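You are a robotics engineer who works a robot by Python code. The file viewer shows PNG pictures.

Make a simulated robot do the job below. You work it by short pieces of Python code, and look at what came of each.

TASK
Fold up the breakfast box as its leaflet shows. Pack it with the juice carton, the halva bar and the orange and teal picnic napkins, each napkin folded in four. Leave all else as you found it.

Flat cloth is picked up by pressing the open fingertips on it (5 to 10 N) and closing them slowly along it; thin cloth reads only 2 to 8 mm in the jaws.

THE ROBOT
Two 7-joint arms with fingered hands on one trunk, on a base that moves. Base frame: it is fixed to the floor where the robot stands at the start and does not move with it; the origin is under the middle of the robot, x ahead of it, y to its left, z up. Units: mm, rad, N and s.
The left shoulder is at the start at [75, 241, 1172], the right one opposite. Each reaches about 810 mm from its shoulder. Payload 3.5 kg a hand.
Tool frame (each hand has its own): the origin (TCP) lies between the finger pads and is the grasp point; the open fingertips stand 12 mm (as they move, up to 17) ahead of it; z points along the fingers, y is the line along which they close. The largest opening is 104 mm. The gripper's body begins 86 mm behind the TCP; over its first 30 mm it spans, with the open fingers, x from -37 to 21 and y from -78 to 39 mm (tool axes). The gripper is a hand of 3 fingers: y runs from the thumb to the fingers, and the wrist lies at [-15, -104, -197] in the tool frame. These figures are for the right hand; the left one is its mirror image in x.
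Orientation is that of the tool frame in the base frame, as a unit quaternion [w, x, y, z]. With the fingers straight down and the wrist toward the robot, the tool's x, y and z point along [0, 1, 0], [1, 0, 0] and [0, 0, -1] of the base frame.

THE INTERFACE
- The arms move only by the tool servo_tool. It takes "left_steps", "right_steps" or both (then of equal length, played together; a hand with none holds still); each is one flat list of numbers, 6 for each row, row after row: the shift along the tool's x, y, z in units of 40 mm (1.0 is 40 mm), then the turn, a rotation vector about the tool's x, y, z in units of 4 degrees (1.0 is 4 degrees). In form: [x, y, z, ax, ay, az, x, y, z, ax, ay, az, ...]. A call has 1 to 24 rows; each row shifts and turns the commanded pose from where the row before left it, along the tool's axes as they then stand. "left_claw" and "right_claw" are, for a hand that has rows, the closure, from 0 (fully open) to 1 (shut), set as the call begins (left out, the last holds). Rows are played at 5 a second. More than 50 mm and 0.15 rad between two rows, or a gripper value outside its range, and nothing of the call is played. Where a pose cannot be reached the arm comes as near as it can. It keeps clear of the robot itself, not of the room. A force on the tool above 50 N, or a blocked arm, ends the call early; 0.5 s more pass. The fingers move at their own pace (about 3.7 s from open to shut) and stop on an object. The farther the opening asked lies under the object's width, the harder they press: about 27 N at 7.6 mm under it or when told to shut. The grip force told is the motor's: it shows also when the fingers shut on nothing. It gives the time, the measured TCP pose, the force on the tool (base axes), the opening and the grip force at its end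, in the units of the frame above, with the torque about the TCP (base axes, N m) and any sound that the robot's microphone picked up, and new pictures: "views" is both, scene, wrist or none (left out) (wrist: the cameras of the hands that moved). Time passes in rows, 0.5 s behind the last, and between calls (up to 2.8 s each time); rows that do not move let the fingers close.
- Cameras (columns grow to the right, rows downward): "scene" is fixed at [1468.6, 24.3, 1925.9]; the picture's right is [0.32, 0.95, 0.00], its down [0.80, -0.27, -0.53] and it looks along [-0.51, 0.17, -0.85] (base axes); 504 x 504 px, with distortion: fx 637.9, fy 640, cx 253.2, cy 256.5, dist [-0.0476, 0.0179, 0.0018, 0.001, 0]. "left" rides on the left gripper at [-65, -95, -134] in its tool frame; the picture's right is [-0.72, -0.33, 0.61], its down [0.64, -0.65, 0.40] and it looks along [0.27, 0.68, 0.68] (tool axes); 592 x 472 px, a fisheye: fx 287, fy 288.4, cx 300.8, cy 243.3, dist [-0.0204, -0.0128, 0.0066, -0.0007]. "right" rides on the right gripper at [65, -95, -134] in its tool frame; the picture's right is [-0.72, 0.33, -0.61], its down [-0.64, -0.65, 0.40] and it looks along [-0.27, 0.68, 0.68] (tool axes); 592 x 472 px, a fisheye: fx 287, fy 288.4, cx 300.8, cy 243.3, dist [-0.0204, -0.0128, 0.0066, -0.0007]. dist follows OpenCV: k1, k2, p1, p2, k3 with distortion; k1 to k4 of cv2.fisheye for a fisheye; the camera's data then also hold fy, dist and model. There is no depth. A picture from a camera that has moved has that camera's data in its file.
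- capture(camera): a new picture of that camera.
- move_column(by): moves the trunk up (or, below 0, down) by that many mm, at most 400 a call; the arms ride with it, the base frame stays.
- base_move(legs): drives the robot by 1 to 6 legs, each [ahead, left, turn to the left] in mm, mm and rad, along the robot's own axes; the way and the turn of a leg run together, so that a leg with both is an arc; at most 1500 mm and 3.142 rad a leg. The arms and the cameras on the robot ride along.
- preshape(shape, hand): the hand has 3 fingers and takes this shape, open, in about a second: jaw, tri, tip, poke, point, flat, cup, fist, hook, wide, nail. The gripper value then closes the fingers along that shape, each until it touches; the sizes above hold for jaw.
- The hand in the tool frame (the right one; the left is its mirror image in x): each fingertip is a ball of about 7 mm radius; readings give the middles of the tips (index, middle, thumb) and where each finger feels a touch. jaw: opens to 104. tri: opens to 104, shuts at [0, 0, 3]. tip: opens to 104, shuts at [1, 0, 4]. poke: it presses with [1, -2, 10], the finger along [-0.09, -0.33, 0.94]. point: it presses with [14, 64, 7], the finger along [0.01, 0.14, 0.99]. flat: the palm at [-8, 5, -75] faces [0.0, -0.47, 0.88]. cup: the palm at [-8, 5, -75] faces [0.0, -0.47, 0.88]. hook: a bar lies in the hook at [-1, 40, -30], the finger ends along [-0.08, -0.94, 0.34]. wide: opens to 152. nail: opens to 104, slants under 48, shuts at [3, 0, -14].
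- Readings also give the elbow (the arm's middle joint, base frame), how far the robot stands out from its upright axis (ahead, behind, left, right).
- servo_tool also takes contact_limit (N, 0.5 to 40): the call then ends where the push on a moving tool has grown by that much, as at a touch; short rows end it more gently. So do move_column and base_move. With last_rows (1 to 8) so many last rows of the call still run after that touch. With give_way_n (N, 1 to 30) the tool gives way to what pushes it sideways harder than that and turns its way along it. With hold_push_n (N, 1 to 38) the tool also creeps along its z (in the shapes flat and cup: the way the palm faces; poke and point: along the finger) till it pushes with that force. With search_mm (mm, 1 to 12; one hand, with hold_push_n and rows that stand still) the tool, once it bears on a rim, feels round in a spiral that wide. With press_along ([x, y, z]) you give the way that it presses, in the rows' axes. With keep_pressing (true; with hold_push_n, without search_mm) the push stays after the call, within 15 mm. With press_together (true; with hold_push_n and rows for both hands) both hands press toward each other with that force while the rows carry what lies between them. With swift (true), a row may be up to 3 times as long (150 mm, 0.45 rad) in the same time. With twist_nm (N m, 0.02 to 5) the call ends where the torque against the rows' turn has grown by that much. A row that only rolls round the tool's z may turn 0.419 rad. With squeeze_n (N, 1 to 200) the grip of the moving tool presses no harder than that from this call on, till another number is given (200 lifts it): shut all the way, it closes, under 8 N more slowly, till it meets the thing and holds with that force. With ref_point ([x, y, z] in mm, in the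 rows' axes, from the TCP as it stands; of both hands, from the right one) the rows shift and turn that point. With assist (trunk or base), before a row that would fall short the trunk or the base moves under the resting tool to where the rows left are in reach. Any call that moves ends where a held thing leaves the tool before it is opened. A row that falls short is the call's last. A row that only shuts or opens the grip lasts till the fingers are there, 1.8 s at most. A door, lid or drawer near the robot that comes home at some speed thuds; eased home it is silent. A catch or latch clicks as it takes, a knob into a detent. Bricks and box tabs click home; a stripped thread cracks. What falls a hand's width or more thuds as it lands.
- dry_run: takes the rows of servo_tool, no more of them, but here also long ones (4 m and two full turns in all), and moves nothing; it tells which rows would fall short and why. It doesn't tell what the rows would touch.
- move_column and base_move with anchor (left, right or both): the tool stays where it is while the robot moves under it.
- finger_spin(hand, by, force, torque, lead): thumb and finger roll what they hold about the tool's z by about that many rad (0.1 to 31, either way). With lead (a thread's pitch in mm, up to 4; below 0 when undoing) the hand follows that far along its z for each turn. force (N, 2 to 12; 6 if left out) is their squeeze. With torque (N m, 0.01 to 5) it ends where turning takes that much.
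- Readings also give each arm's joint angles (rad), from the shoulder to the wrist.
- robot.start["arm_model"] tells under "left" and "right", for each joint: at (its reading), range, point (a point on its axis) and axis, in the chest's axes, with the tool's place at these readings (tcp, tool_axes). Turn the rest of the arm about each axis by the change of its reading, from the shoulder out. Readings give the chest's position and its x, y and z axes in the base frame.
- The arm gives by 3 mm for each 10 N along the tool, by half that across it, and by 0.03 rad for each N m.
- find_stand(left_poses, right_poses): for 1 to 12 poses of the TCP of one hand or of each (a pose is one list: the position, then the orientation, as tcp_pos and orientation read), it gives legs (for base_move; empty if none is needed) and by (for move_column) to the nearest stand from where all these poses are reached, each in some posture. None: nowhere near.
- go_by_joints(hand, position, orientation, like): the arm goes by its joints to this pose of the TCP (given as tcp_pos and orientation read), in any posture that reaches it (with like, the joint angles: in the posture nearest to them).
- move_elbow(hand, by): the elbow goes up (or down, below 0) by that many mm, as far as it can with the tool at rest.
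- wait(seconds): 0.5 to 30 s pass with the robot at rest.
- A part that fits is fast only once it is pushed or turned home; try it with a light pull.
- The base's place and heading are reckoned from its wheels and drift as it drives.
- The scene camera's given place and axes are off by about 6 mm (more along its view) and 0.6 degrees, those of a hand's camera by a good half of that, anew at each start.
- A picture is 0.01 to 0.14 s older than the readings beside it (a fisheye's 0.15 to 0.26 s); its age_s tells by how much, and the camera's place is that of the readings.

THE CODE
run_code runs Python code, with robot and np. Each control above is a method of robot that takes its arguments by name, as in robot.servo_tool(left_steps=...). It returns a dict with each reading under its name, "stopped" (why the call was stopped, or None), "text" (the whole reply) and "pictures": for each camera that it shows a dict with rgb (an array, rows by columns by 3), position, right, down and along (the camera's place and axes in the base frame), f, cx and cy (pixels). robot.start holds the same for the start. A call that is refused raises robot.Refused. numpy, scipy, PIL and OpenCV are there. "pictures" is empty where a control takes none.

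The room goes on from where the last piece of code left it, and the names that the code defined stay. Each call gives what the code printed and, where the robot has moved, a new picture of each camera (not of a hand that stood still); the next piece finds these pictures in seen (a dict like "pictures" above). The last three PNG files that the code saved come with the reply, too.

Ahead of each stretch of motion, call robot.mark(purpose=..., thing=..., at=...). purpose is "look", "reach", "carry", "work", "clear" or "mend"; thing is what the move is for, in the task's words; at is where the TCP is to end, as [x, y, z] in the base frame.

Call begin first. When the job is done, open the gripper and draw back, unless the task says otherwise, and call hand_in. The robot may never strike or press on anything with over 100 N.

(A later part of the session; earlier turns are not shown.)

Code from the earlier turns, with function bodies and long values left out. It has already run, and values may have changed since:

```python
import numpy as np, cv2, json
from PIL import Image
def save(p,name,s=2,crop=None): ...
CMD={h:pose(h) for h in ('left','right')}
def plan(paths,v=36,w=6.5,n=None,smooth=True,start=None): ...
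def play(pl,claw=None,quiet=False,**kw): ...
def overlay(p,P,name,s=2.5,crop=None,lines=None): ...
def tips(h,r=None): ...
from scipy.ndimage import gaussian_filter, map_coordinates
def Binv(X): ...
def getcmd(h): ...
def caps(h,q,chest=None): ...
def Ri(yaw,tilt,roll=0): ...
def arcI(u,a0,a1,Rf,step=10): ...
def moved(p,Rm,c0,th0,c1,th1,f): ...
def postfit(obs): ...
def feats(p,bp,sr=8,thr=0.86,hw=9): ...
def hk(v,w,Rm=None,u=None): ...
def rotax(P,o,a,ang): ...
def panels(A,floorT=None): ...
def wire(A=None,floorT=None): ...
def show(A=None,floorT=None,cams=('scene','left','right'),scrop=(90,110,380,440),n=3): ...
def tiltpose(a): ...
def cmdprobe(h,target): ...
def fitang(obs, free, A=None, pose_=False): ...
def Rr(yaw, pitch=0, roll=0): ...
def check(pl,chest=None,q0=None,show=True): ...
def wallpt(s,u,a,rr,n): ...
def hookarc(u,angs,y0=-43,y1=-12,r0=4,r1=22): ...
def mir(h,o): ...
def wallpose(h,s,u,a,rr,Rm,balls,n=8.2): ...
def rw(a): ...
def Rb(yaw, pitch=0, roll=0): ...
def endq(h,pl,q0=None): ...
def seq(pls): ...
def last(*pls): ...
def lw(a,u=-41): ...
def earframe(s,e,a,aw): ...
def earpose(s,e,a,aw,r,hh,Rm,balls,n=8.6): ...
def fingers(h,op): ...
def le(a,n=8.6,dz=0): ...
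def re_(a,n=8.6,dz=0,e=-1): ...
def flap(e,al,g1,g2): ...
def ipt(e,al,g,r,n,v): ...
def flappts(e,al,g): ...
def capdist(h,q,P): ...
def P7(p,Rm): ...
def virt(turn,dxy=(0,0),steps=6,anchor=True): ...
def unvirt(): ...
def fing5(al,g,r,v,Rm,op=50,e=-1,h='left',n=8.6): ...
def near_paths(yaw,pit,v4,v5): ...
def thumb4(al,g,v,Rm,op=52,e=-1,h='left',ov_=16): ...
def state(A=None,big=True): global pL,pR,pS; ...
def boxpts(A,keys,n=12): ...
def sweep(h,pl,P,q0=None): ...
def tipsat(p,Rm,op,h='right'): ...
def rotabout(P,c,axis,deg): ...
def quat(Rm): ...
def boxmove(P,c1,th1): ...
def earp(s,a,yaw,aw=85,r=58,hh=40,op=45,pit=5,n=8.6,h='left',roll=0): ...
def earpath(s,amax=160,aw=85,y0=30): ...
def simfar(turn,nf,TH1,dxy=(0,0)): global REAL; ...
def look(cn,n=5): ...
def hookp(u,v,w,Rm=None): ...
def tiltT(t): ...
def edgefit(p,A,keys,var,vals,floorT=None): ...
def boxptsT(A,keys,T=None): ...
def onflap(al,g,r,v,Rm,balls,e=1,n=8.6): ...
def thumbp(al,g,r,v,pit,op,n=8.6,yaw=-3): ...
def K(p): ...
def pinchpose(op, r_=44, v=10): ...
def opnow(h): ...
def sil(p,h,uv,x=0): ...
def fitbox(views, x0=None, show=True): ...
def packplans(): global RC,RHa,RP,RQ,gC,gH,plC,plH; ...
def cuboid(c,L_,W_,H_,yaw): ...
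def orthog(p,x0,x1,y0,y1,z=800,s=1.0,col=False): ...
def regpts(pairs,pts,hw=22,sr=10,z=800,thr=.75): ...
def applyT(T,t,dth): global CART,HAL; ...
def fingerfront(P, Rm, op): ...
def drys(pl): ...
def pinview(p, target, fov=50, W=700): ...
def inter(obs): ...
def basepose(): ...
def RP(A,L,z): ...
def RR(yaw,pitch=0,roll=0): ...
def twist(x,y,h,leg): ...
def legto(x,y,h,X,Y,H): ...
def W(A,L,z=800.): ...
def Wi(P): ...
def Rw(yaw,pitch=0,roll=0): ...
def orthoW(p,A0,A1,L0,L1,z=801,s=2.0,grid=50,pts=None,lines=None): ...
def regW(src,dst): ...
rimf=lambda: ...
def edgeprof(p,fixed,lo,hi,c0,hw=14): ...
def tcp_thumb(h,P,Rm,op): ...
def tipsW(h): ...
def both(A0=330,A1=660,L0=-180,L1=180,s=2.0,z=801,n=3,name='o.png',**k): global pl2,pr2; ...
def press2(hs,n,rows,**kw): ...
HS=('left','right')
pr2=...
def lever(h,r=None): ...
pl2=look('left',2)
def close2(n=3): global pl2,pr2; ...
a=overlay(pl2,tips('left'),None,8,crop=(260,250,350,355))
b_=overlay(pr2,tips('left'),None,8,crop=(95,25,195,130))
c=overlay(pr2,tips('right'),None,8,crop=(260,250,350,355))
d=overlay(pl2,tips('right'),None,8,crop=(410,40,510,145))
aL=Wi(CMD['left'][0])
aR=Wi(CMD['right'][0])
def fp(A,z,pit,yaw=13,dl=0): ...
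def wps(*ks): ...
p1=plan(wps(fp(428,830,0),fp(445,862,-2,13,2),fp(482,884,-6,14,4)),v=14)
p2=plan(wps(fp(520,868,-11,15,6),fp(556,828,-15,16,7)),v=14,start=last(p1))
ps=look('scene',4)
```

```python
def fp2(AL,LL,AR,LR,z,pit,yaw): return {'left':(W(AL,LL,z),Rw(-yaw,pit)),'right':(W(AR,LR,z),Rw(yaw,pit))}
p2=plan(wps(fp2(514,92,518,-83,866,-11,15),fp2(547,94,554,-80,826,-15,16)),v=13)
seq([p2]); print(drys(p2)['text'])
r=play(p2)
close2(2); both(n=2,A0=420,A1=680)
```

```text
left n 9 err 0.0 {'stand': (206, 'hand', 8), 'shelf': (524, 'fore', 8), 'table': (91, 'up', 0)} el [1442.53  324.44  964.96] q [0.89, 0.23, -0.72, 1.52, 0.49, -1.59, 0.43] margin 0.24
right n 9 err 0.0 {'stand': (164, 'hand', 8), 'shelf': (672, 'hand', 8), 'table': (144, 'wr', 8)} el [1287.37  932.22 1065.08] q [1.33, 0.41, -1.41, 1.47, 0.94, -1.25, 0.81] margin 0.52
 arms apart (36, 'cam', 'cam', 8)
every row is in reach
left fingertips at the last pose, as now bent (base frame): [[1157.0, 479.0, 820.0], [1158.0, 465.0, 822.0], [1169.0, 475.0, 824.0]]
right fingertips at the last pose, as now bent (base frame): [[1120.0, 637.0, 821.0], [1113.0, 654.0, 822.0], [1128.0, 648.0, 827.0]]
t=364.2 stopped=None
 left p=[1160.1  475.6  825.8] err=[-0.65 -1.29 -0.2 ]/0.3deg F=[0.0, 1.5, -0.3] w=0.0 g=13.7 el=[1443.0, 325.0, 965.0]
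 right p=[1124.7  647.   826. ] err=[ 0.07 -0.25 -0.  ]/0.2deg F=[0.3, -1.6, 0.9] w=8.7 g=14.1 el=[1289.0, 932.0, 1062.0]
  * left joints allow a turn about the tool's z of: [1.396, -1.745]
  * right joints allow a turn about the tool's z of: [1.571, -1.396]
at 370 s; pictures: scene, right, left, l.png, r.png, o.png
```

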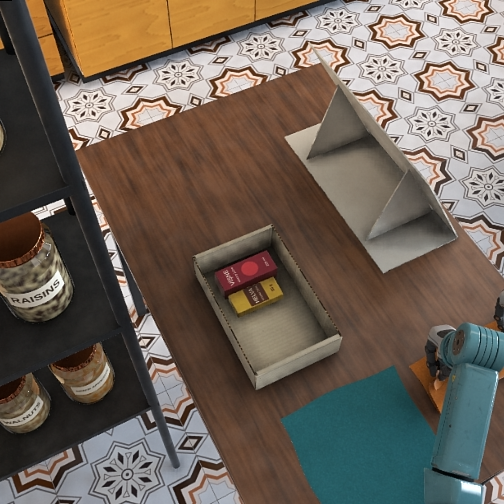

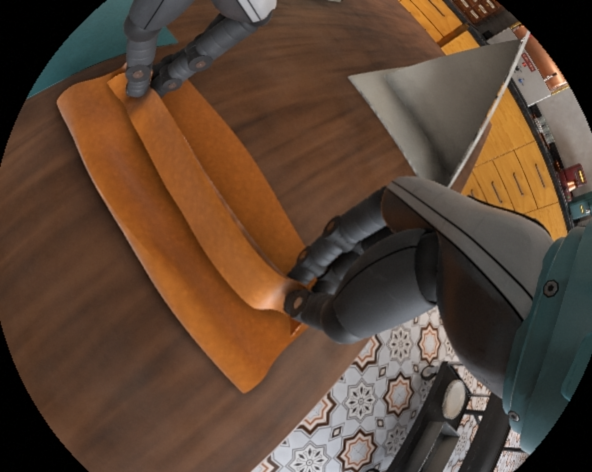

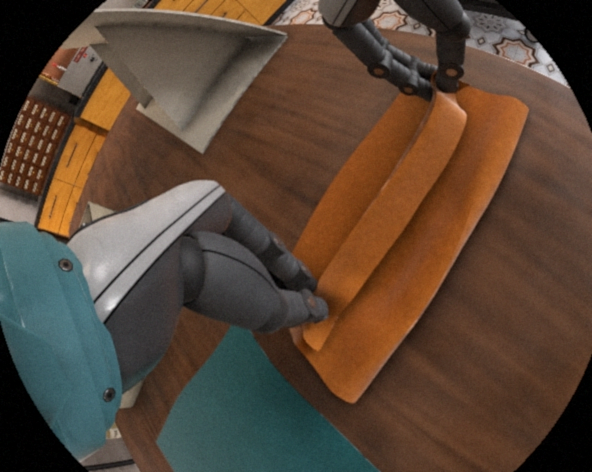

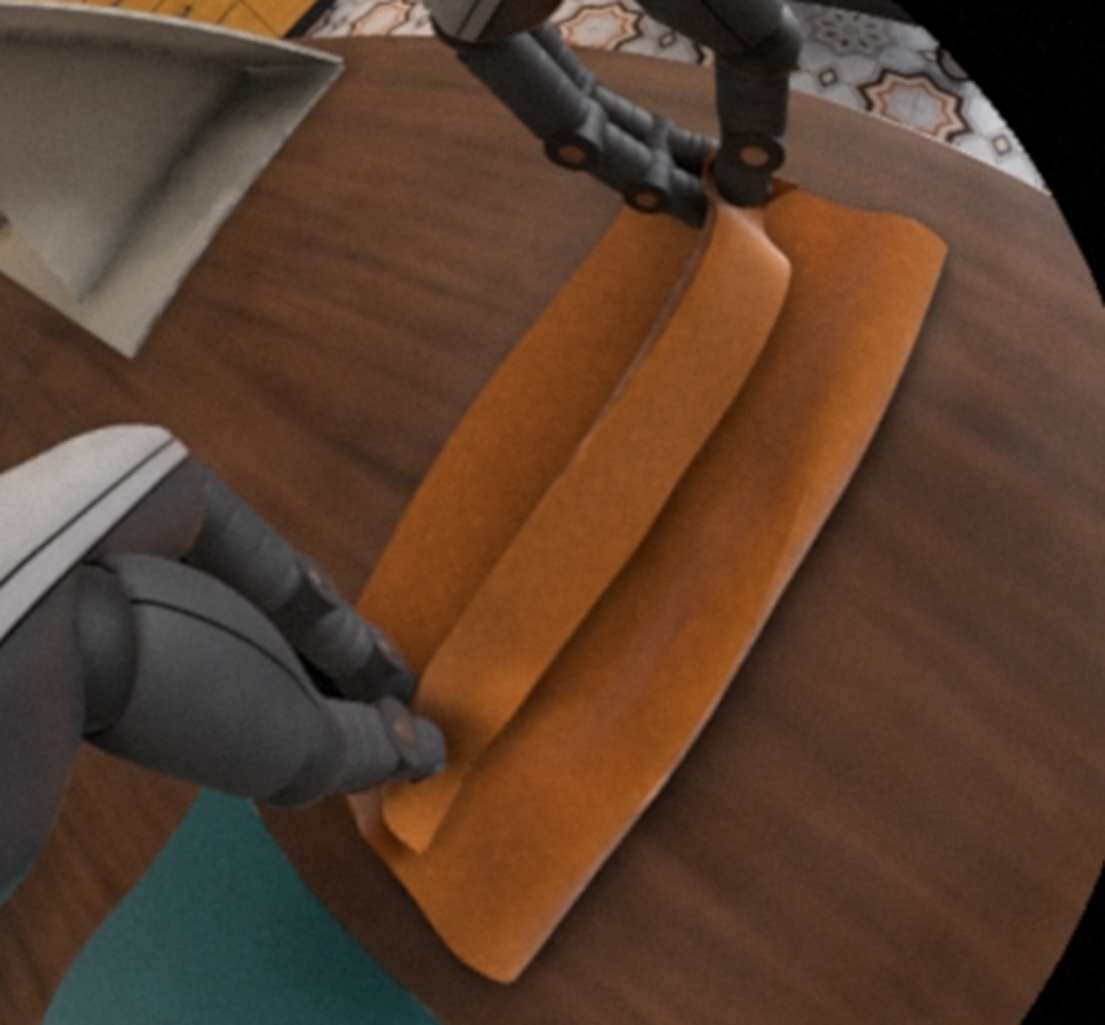

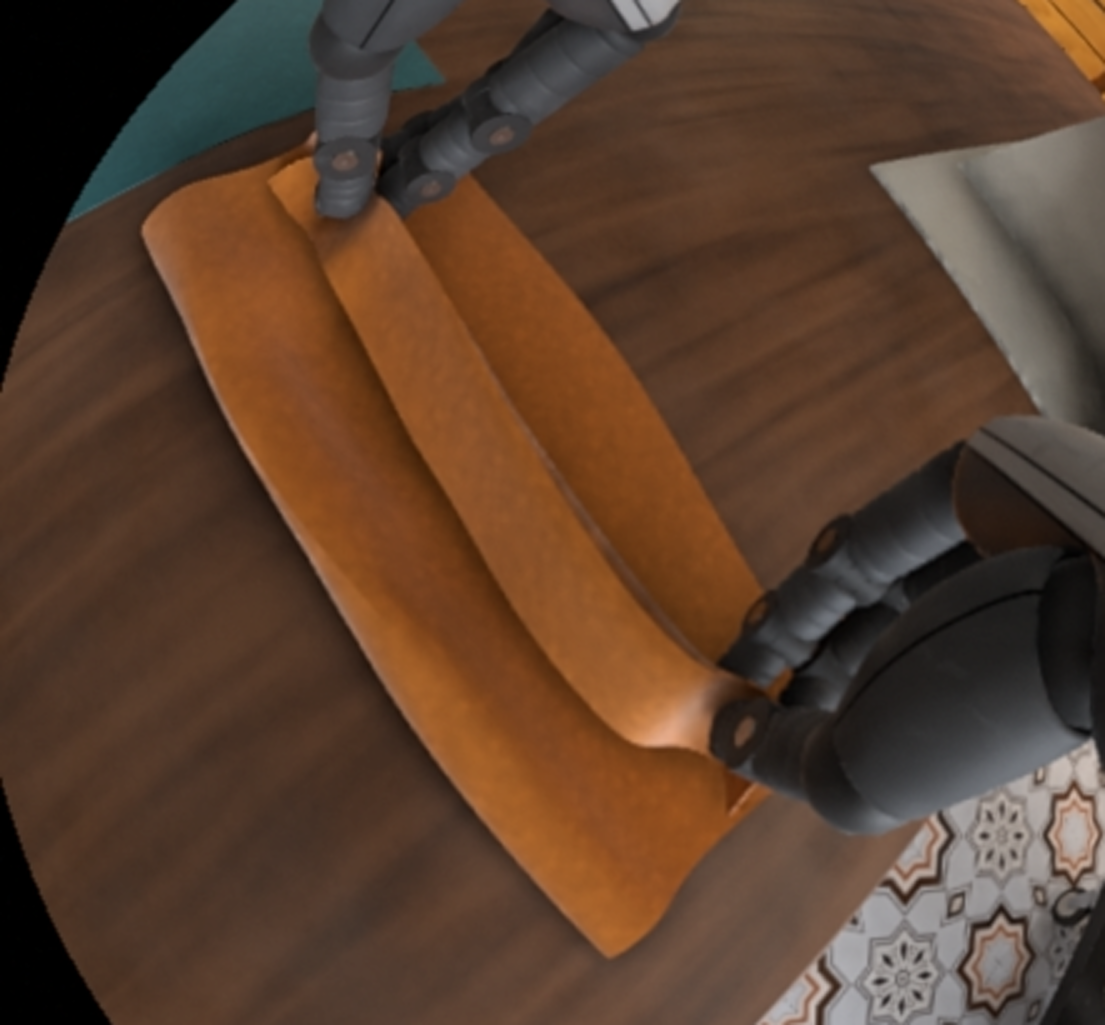

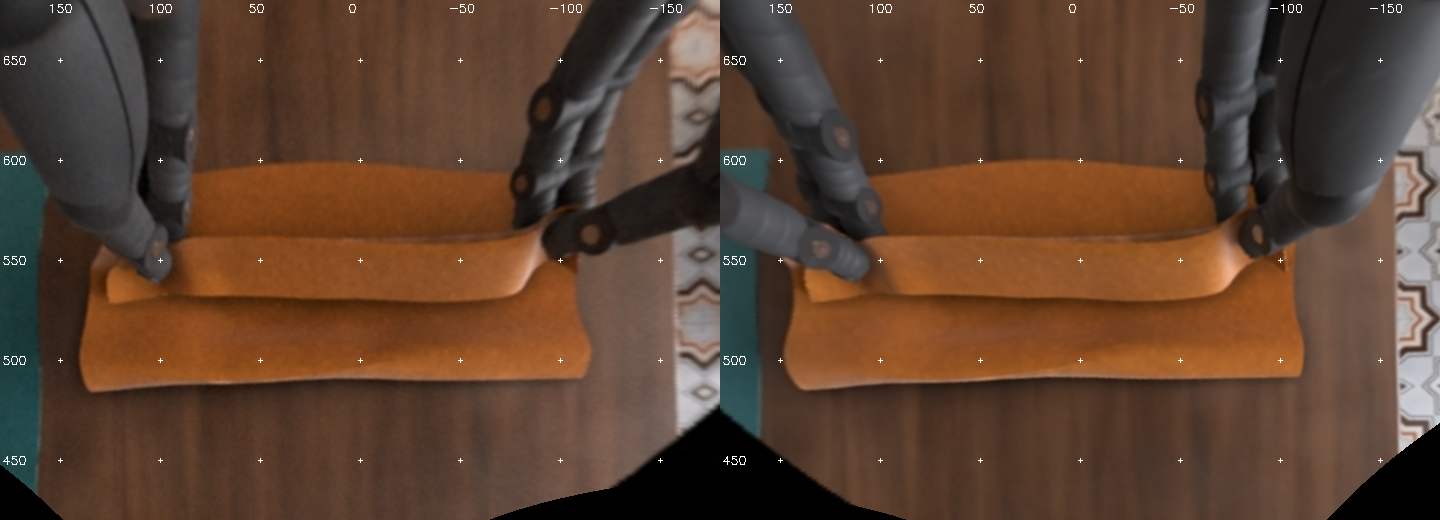

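```python
OP=44
k=fp2(547,98,554,-84,870,-8,18)
p3=plan(wps(k),v=12)
p3={h:[CMD[h]]*5+p3[h] for h in HS}
robot.mark(purpose='clear',thing='orange napkin',at=k['left'][0].tolist())
r=play(p3,claw={h:1-OP/104 for h in HS})
close2(2); both(n=2,A0=420,A1=680)
```

```text
t=373.7 stopped=None
 left p=[1161.4  472.   869.8] err=[-0.02 -0.95 -0.2 ]/0.2deg F=[0.4, -0.8, -0.8] w=43.4 g=0.0 el=[1450.0, 308.0, 966.0]
 right p=[1124.1  650.8  870.2] err=[ 0.14 -0.39  0.2 ]/0.3deg F=[-0.2, 0.5, 0.1] w=42.8 g=0.1 el=[1289.0, 958.0, 1079.0]
  * left joints allow a turn about the tool's z of: [1.745, -0.873]
  * right joints allow a turn about the tool's z of: [1.92, -1.745]
at 374 s; pictures: scene, right, left, l.png, r.png, o.png
```

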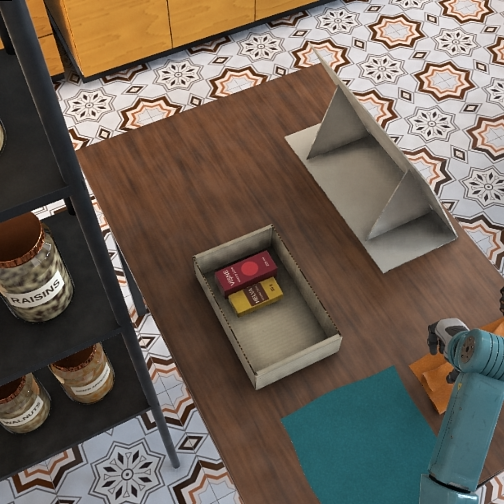

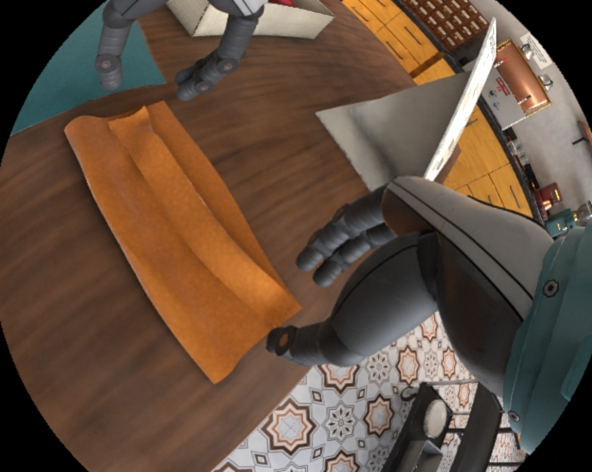

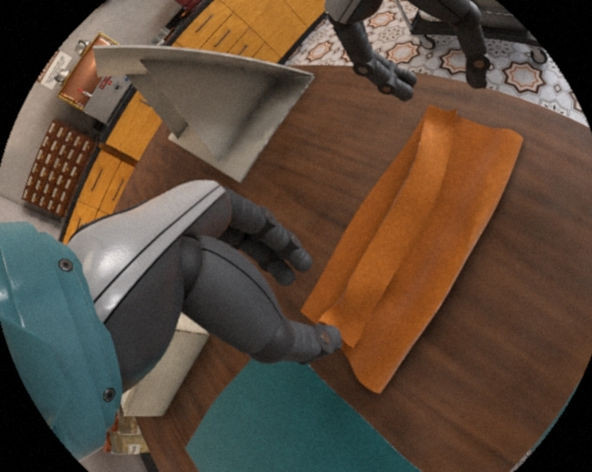

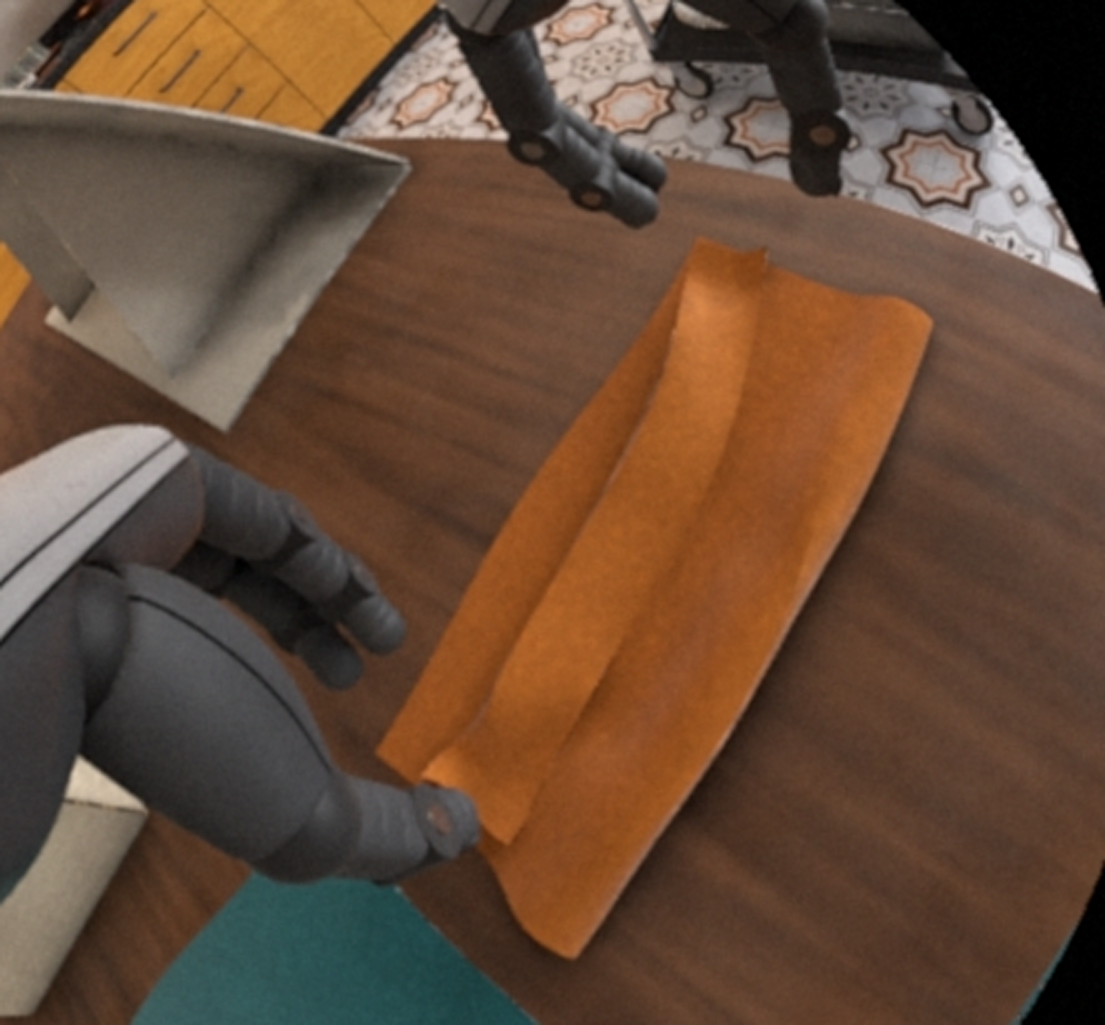

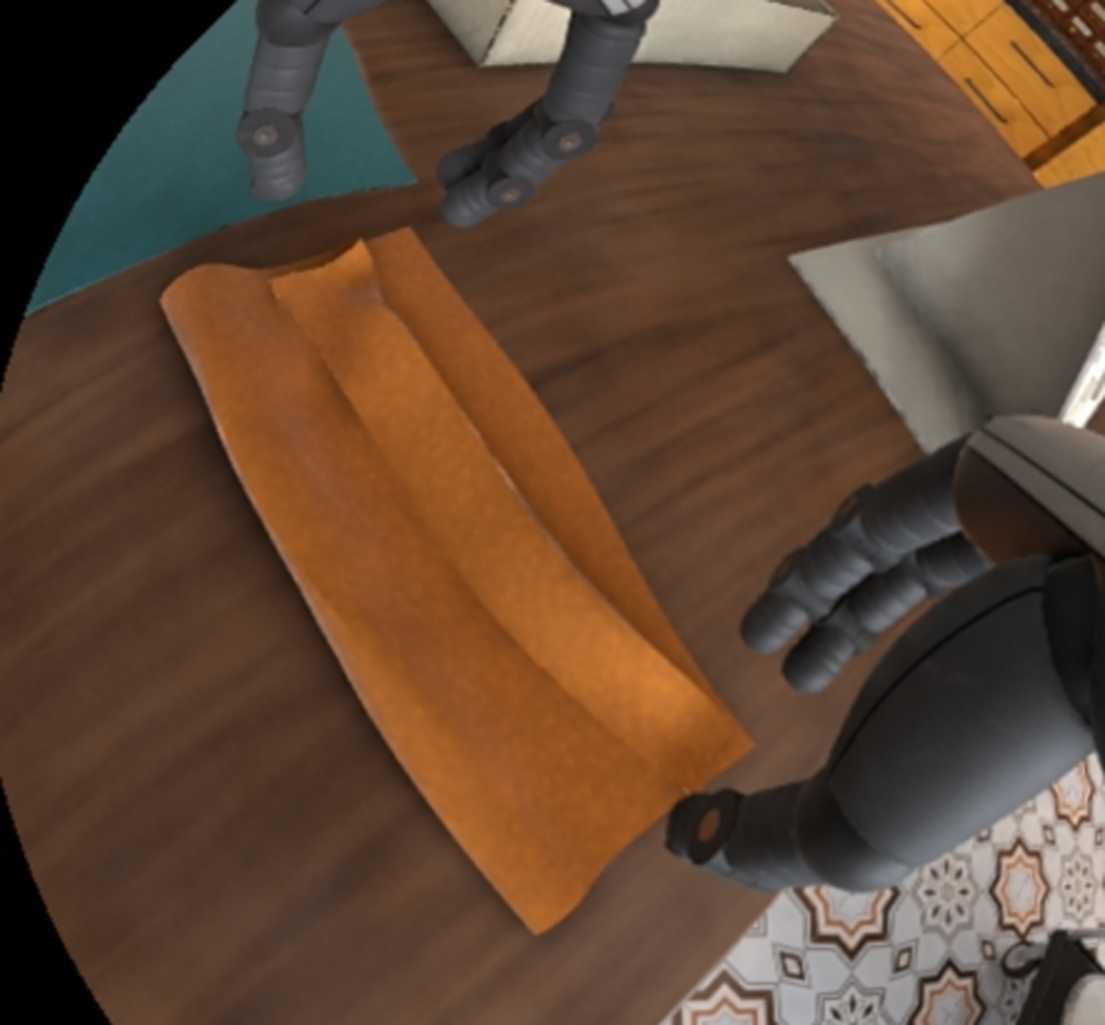

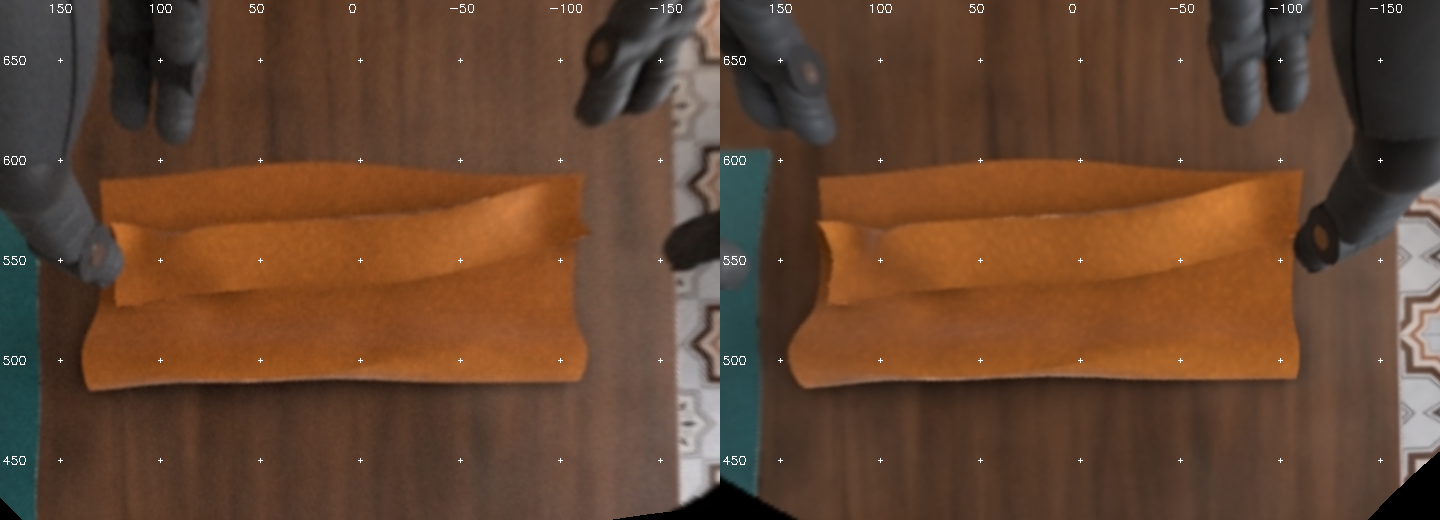

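```python
pl2=look('left',5); pr2=look('right',5)
def enh(im):
    a=im.astype(np.float32); g=a.mean(2); lo=gaussian_filter(g,25); return ((g-lo)*5+128).clip(0,255).astype(np.uint8)
a=orthoW(pl2,465,615,-135,160,z=806,s=4.5,grid=0); b_=orthoW(pr2,465,615,-135,160,z=806,s=4.5,grid=0)
Image.fromarray(np.vstack([a,b_])).save('o.png')
Image.fromarray(np.vstack([enh(a),enh(b_)])).save('l.png')
ps=look('scene',5); save(ps,'s.png',10,crop=(400,330,480,425))
```

```text
at 374 s; pictures: o.png, l.png, s.png
```

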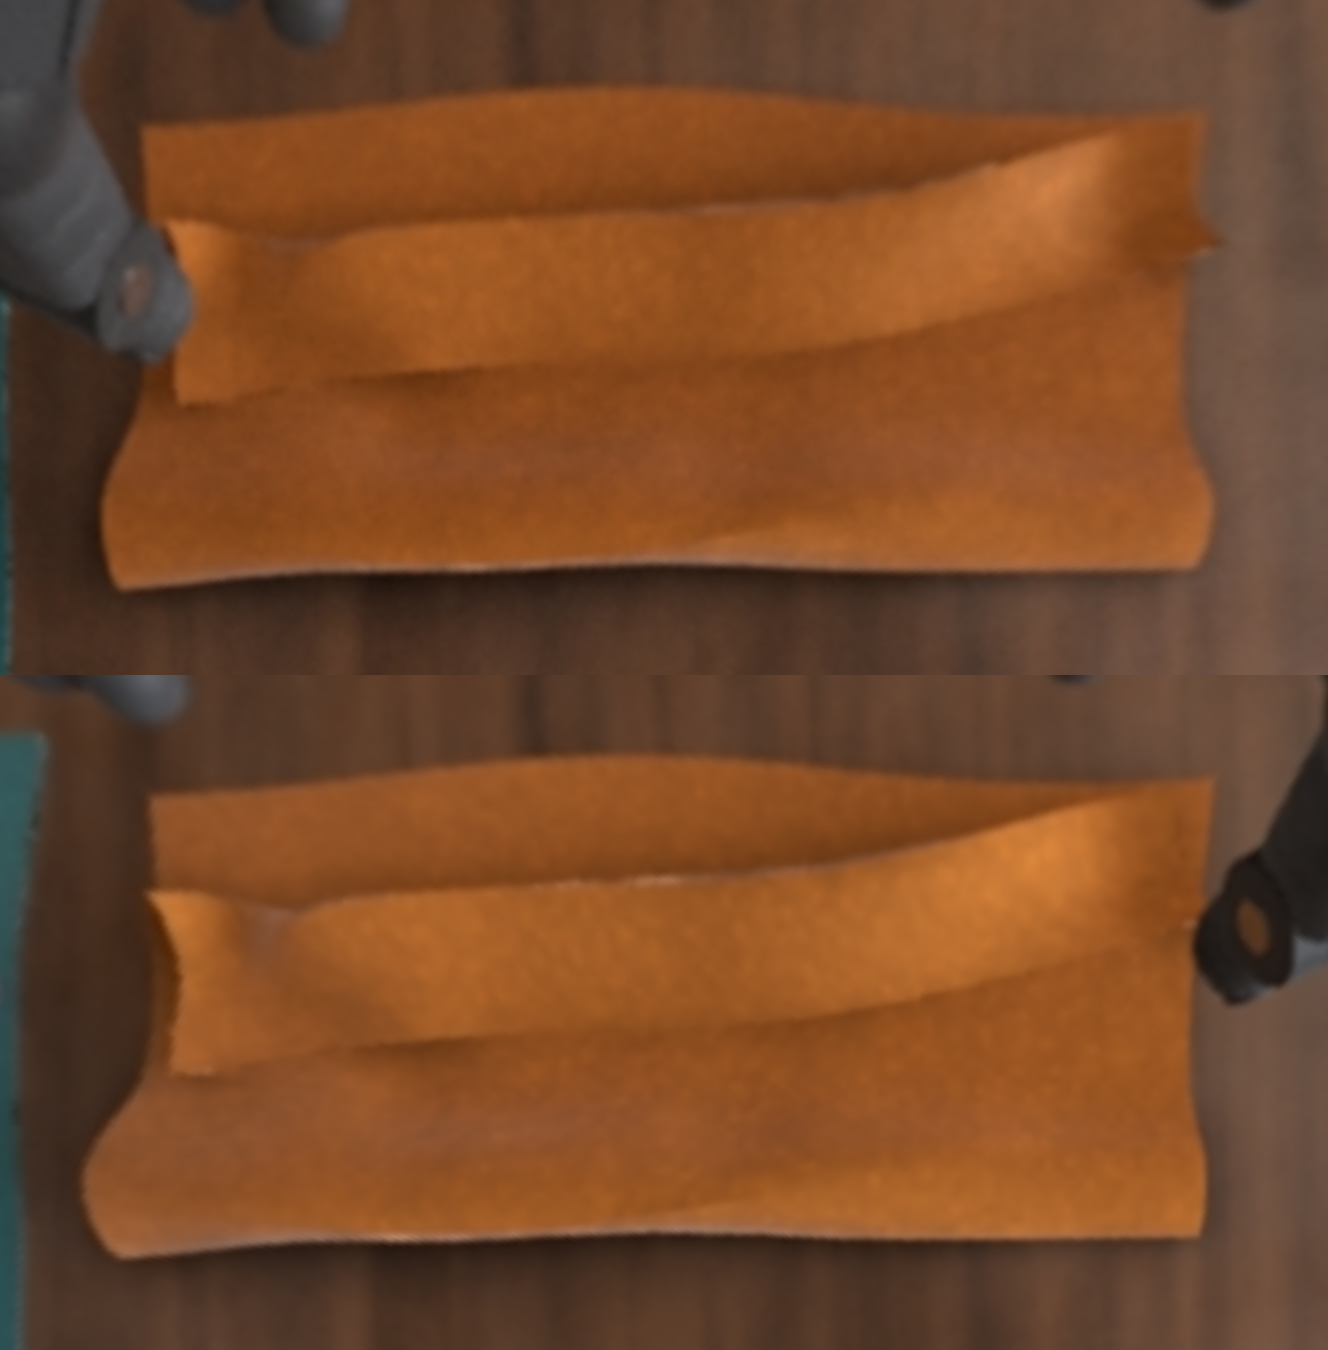

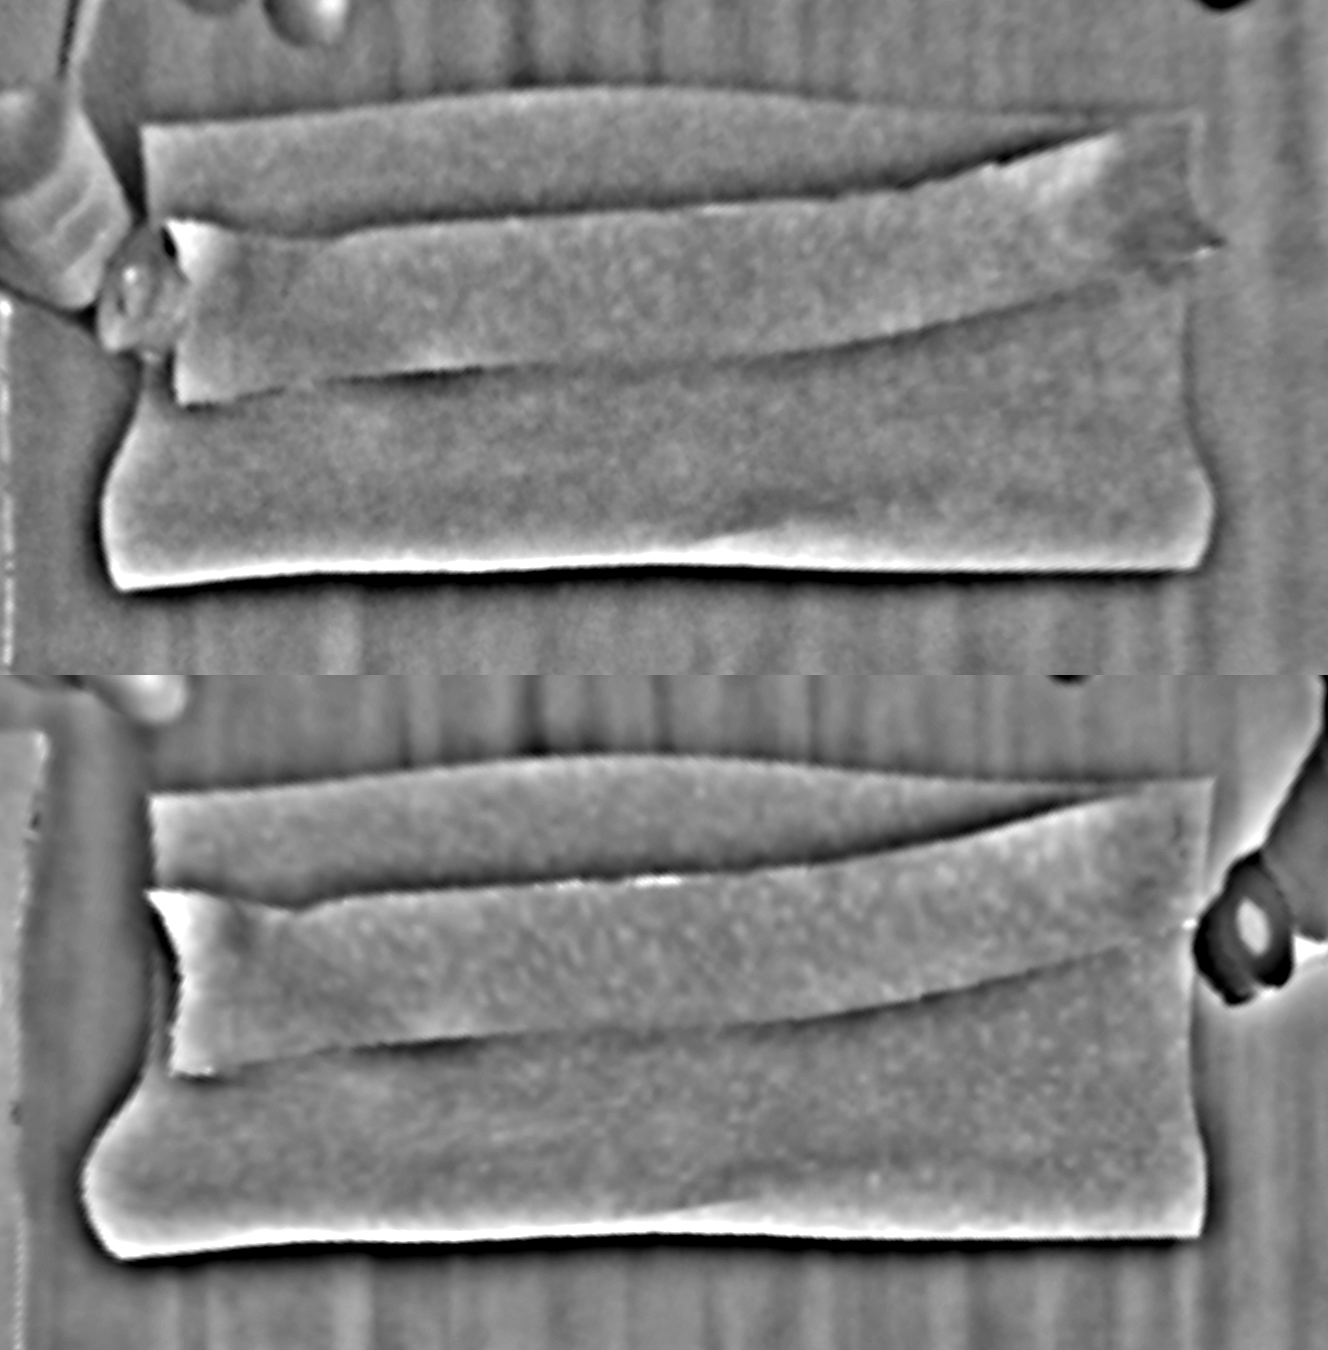

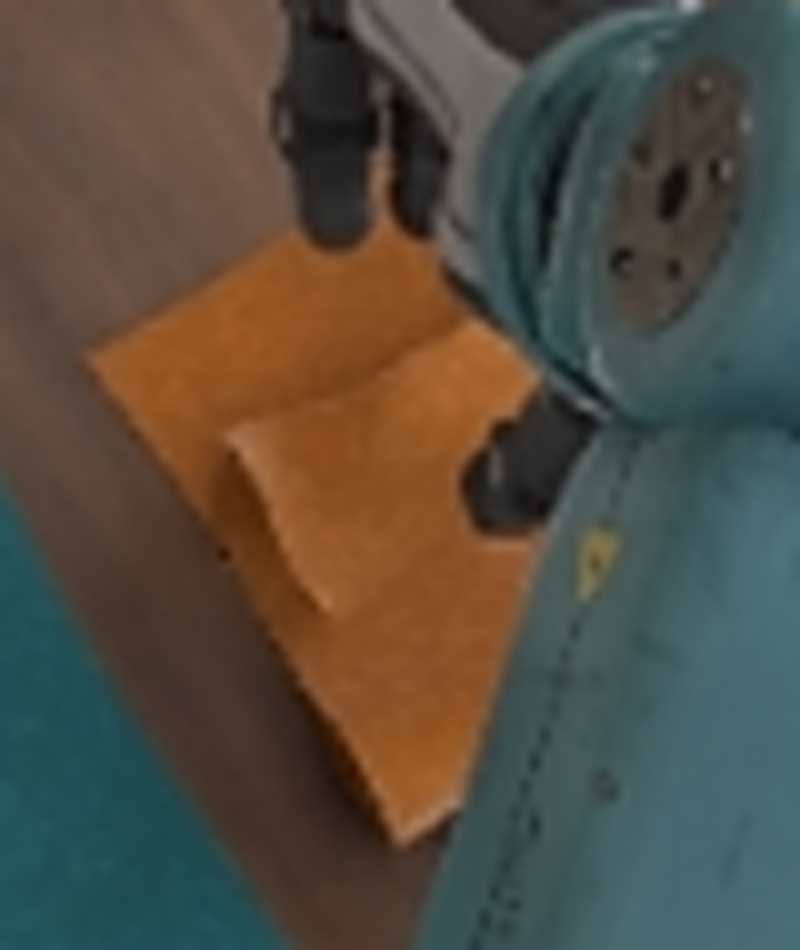

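```python
OP=33
RL=Rw(-13,-0.4); RRt=Rw(13,-0.2)
gL=tcp_thumb('left',W(473.5,101,809.3),RL,OP); gR=tcp_thumb('right',W(478,-83,809.3),RRt,OP)
print(Wi(gL),Wi(gR))
z3=np.array([0,0,4.])
p1=plan({'left':[(gL+[0,0,32],RL),(gL+z3,RL)],'right':[(gR+[0,0,32],RRt),(gR+z3,RRt)]},v=18)
seq([p1]); t=drys(p1); print(t['text'])
robot.mark(purpose='mend',thing='orange napkin',at=gL.tolist())
if seq.good and 'every row' in t['text']:
    r=play(p1,claw={h:1-OP/104 for h in HS})
    T0={h:np.array(r[h+'_wrist_torque']) for h in HS}; F0={h:np.array(r[h+'_wrist_force']) for h in HS}
    r=press2(HS,6,4,keep_pressing=True)
    for h in HS: print(h,lever(h),tipsW(h).tolist())
```

```text
[497.39  95.48 811.73] [501.88 -77.49 811.81]
left n 7 err 0.0 {'stand': (210, 'hand', 0), 'shelf': (531, 'wr', 0), 'table': (67, 'up', 6)} el [1517.39  295.75  923.08] q [0.62, 0.37, -0.75, 1.94, 0.24, -1.47, 0.62] margin 0.39
right n 7 err 0.0 {'stand': (173, 'fing', 0), 'shelf': (682, 'fing', 0), 'table': (125, 'wr', 6)} el [1314.71  982.08 1036.62] q [1.19, 0.57, -1.47, 1.91, 0.49, -1.26, 1.2] margin 0.56
 arms apart (45, 'cam', 'cam', 6)
every row is in reach
left fingertips at the last pose, as now bent (base frame): [[1181.0, 490.0, 811.0], [1180.0, 473.0, 811.0], [1239.0, 481.0, 813.0]]
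right fingertips at the last pose, as now bent (base frame): [[1152.0, 636.0, 812.0], [1145.0, 652.0, 812.0], [1204.0, 665.0, 813.0]]
t=375.6 stopped=None
 left p=[1209.5  482.3  815.5] err=[-0.4  -1.46 -0.23]/0.2deg F=[-0.3, -0.2, -0.4] w=32.5 g=0.0 el=[1516.0, 293.0, 925.0]
 right p=[1176.4  653.   816. ] err=[-0.03 -0.52  0.19]/0.2deg F=[-0.2, 0.3, 0.0] w=33.2 g=0.1 el=[1315.0, 981.0, 1037.0]
  * left joints allow a turn about the tool's z of: [3.491, -1.222]
  * right joints allow a turn about the tool's z of: [2.269, -3.491]
t=376.9 stopped=None
 left p=[1208.8  482.5  811.8] err=[-1.1  -1.26 -3.93]/0.4deg F=[0.4, -0.8, 5.6] w=34.4 g=0.1 el=[1519.0, 293.0, 924.0]
 right p=[1175.7  652.7  812. ] err=[-0.73 -0.82 -3.81]/0.5deg F=[0.1, 0.9, 6.6] w=33.2 g=0.1 el=[1316.0, 981.0, 1034.0]
  * left_mean force: [0.0, -0.52, 3.98]
  * left_still pressing with: 6
  * right_mean force: [-0.14, 0.62, 3.74]
  * right_still pressing with: 6
  * right_touch: [None, None, [3.7, -27.1, 11.6]]
  * left joints allow a turn about the tool's z of: [3.491, -1.222]
  * right joints allow a turn about the tool's z of: [2.269, -3.316]
left F 6.0  y 13  x -4 [[519.5, 85.5, 807.3], [523.7, 102.2, 807.8], [474.3, 102.4, 807.9]]
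right F 6.6  y 16  x -17 [[523.4, -65.8, 808.0], [527.7, -83.1, 808.9], [479.5, -82.2, 809.6]]
at 377 s; pictures: scene, right, left
```

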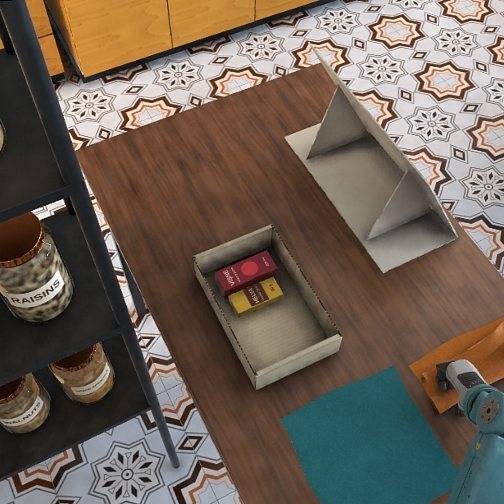

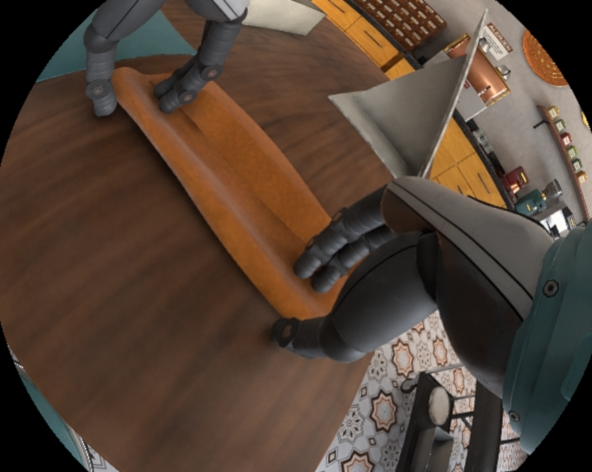

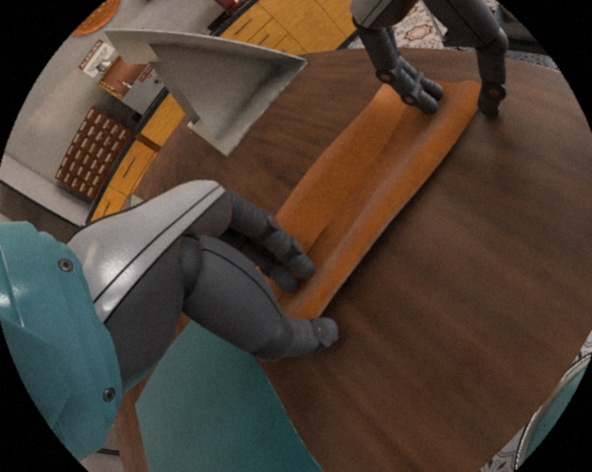

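```python
close2(3); both(n=2,A0=420,A1=680)
```

```text
at 377 s; pictures: l.png, r.png, o.png
```

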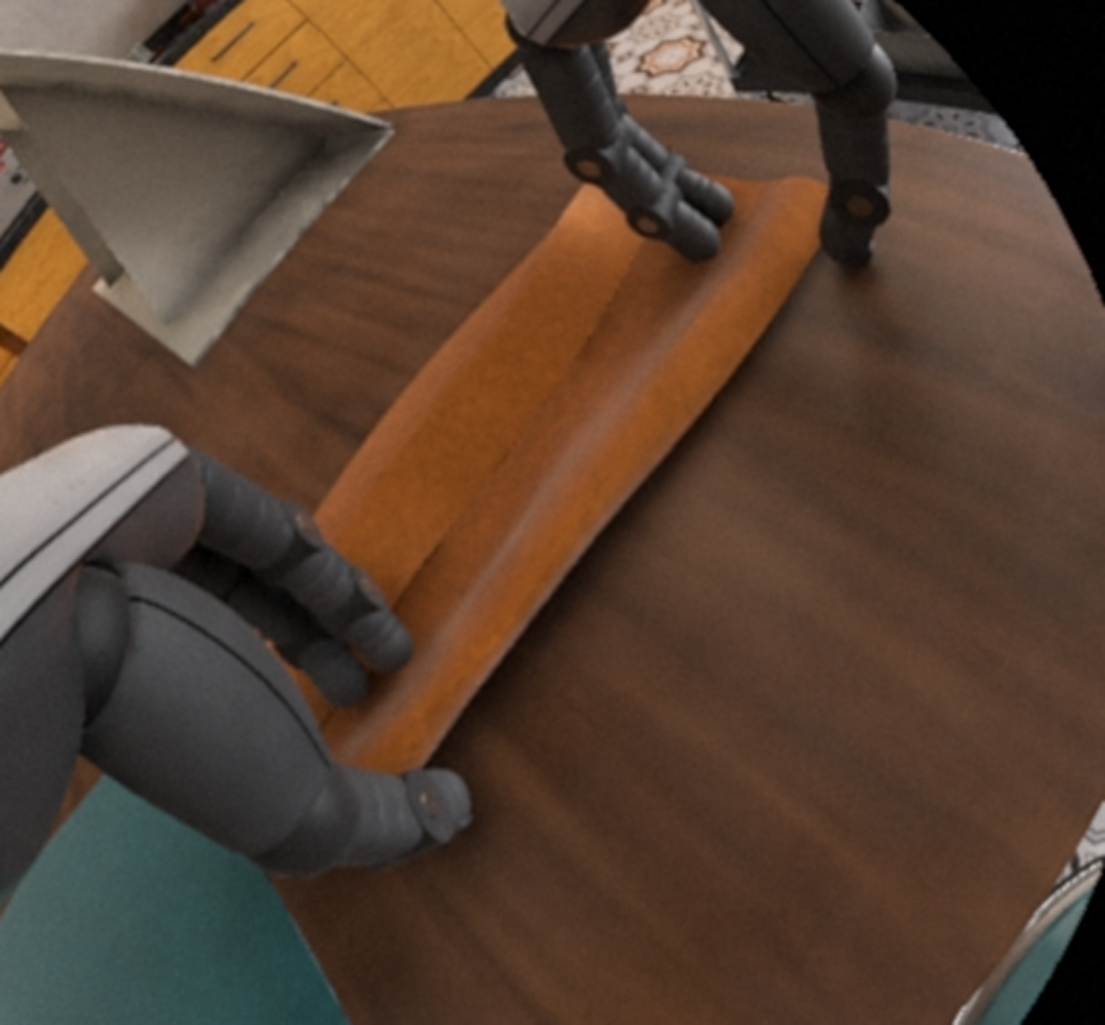

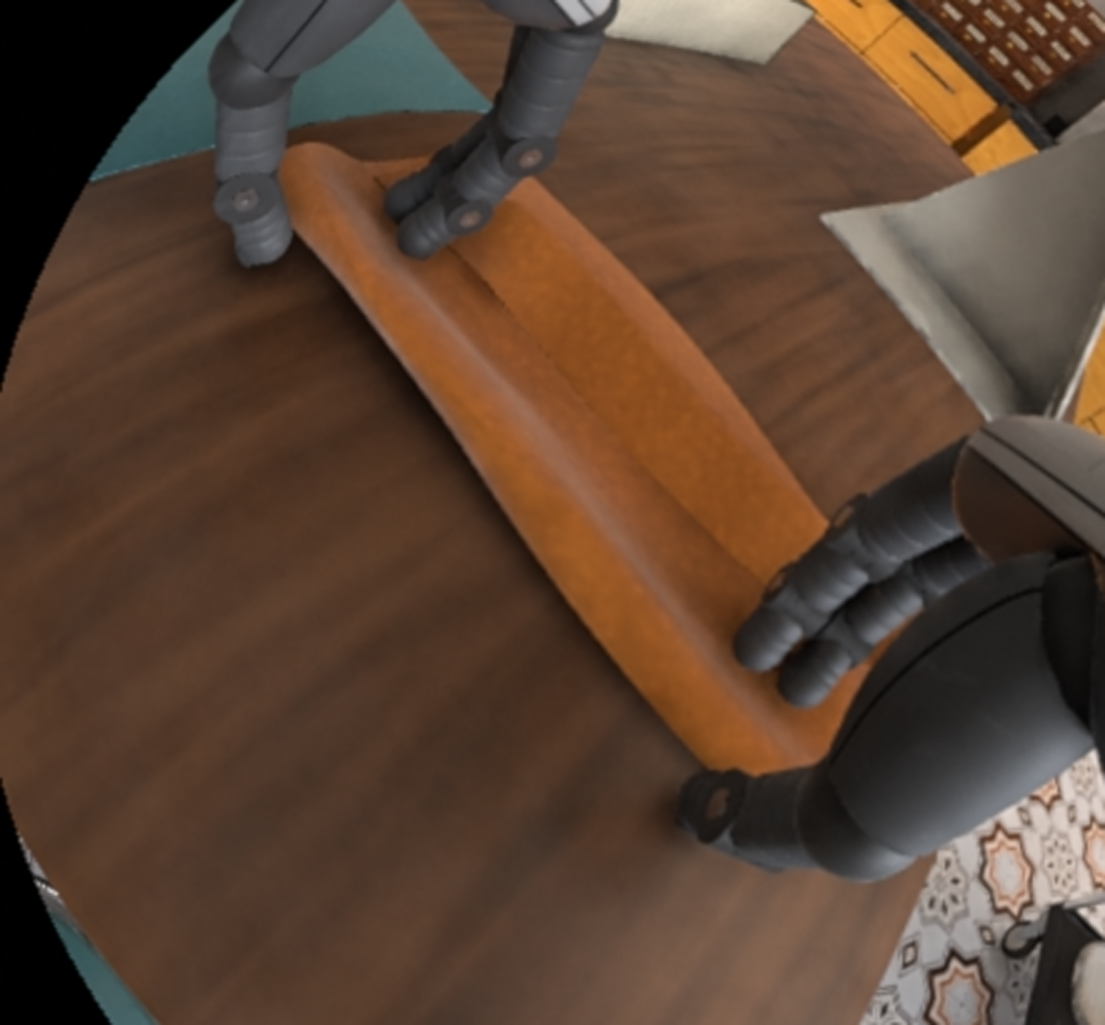

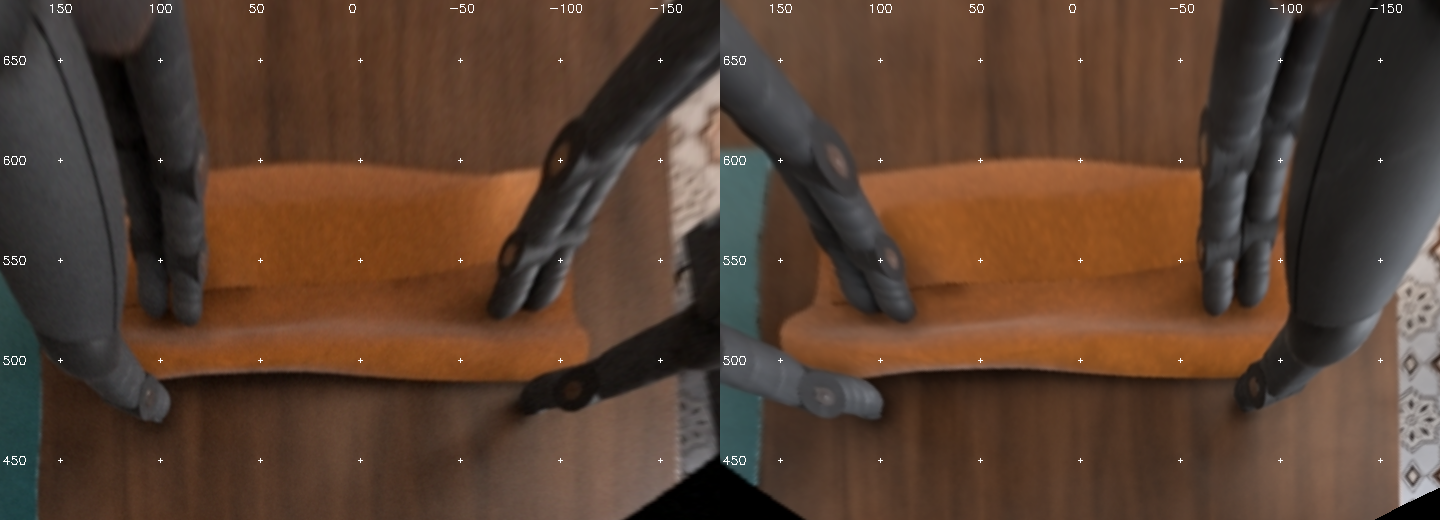

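```python
robot.mark(purpose='mend',thing='orange napkin',at=gL.tolist())
r=press2(HS,6,8,left_claw=1.0,right_claw=1.0,squeeze_n=14)
for h in HS: print(h,lever(h),tipsW(h).tolist(),r[h+'_fingertips'])
close2(2)
```

```text
t=380.6 stopped=None
 left p=[1209.3  484.7  812.4] err=[-0.6   0.94 -3.33]/0.4deg F=[-0.3, 1.5, 6.1] w=0.0 g=13.5 el=[1518.0, 294.0, 924.0]
 right p=[1176.5  651.8  812.3] err=[ 0.07 -1.72 -3.51]/0.2deg F=[0.8, -1.0, 6.7] w=0.0 g=14.0 el=[1316.0, 980.0, 1034.0]
  * left_mean force: [-0.21, 1.48, 6.08]
  * right_mean force: [0.37, -1.38, 5.64]
  * left joints allow a turn about the tool's z of: [3.491, -1.222]
  * right joints allow a turn about the tool's z of: [2.269, -3.316]
left F 6.5  y 2  x -10 [[502.1, 89.9, 809.2], [506.7, 104.8, 809.8], [488.1, 95.9, 808.5]] [[-3.4, 5.2, 3.2], [12.1, 6.3, 2.5], [-0.8, -9.8, 3.9]]
right F 6.7  y -12  x -2 [[499.0, -71.5, 810.1], [502.5, -87.1, 809.4], [494.4, -80.8, 809.5]] [[4.9, -2.1, 2.2], [-11.1, -2.1, 2.9], [-3.2, -8.6, 2.8]]
at 381 s; pictures: scene, right, left, l.png, r.png
```

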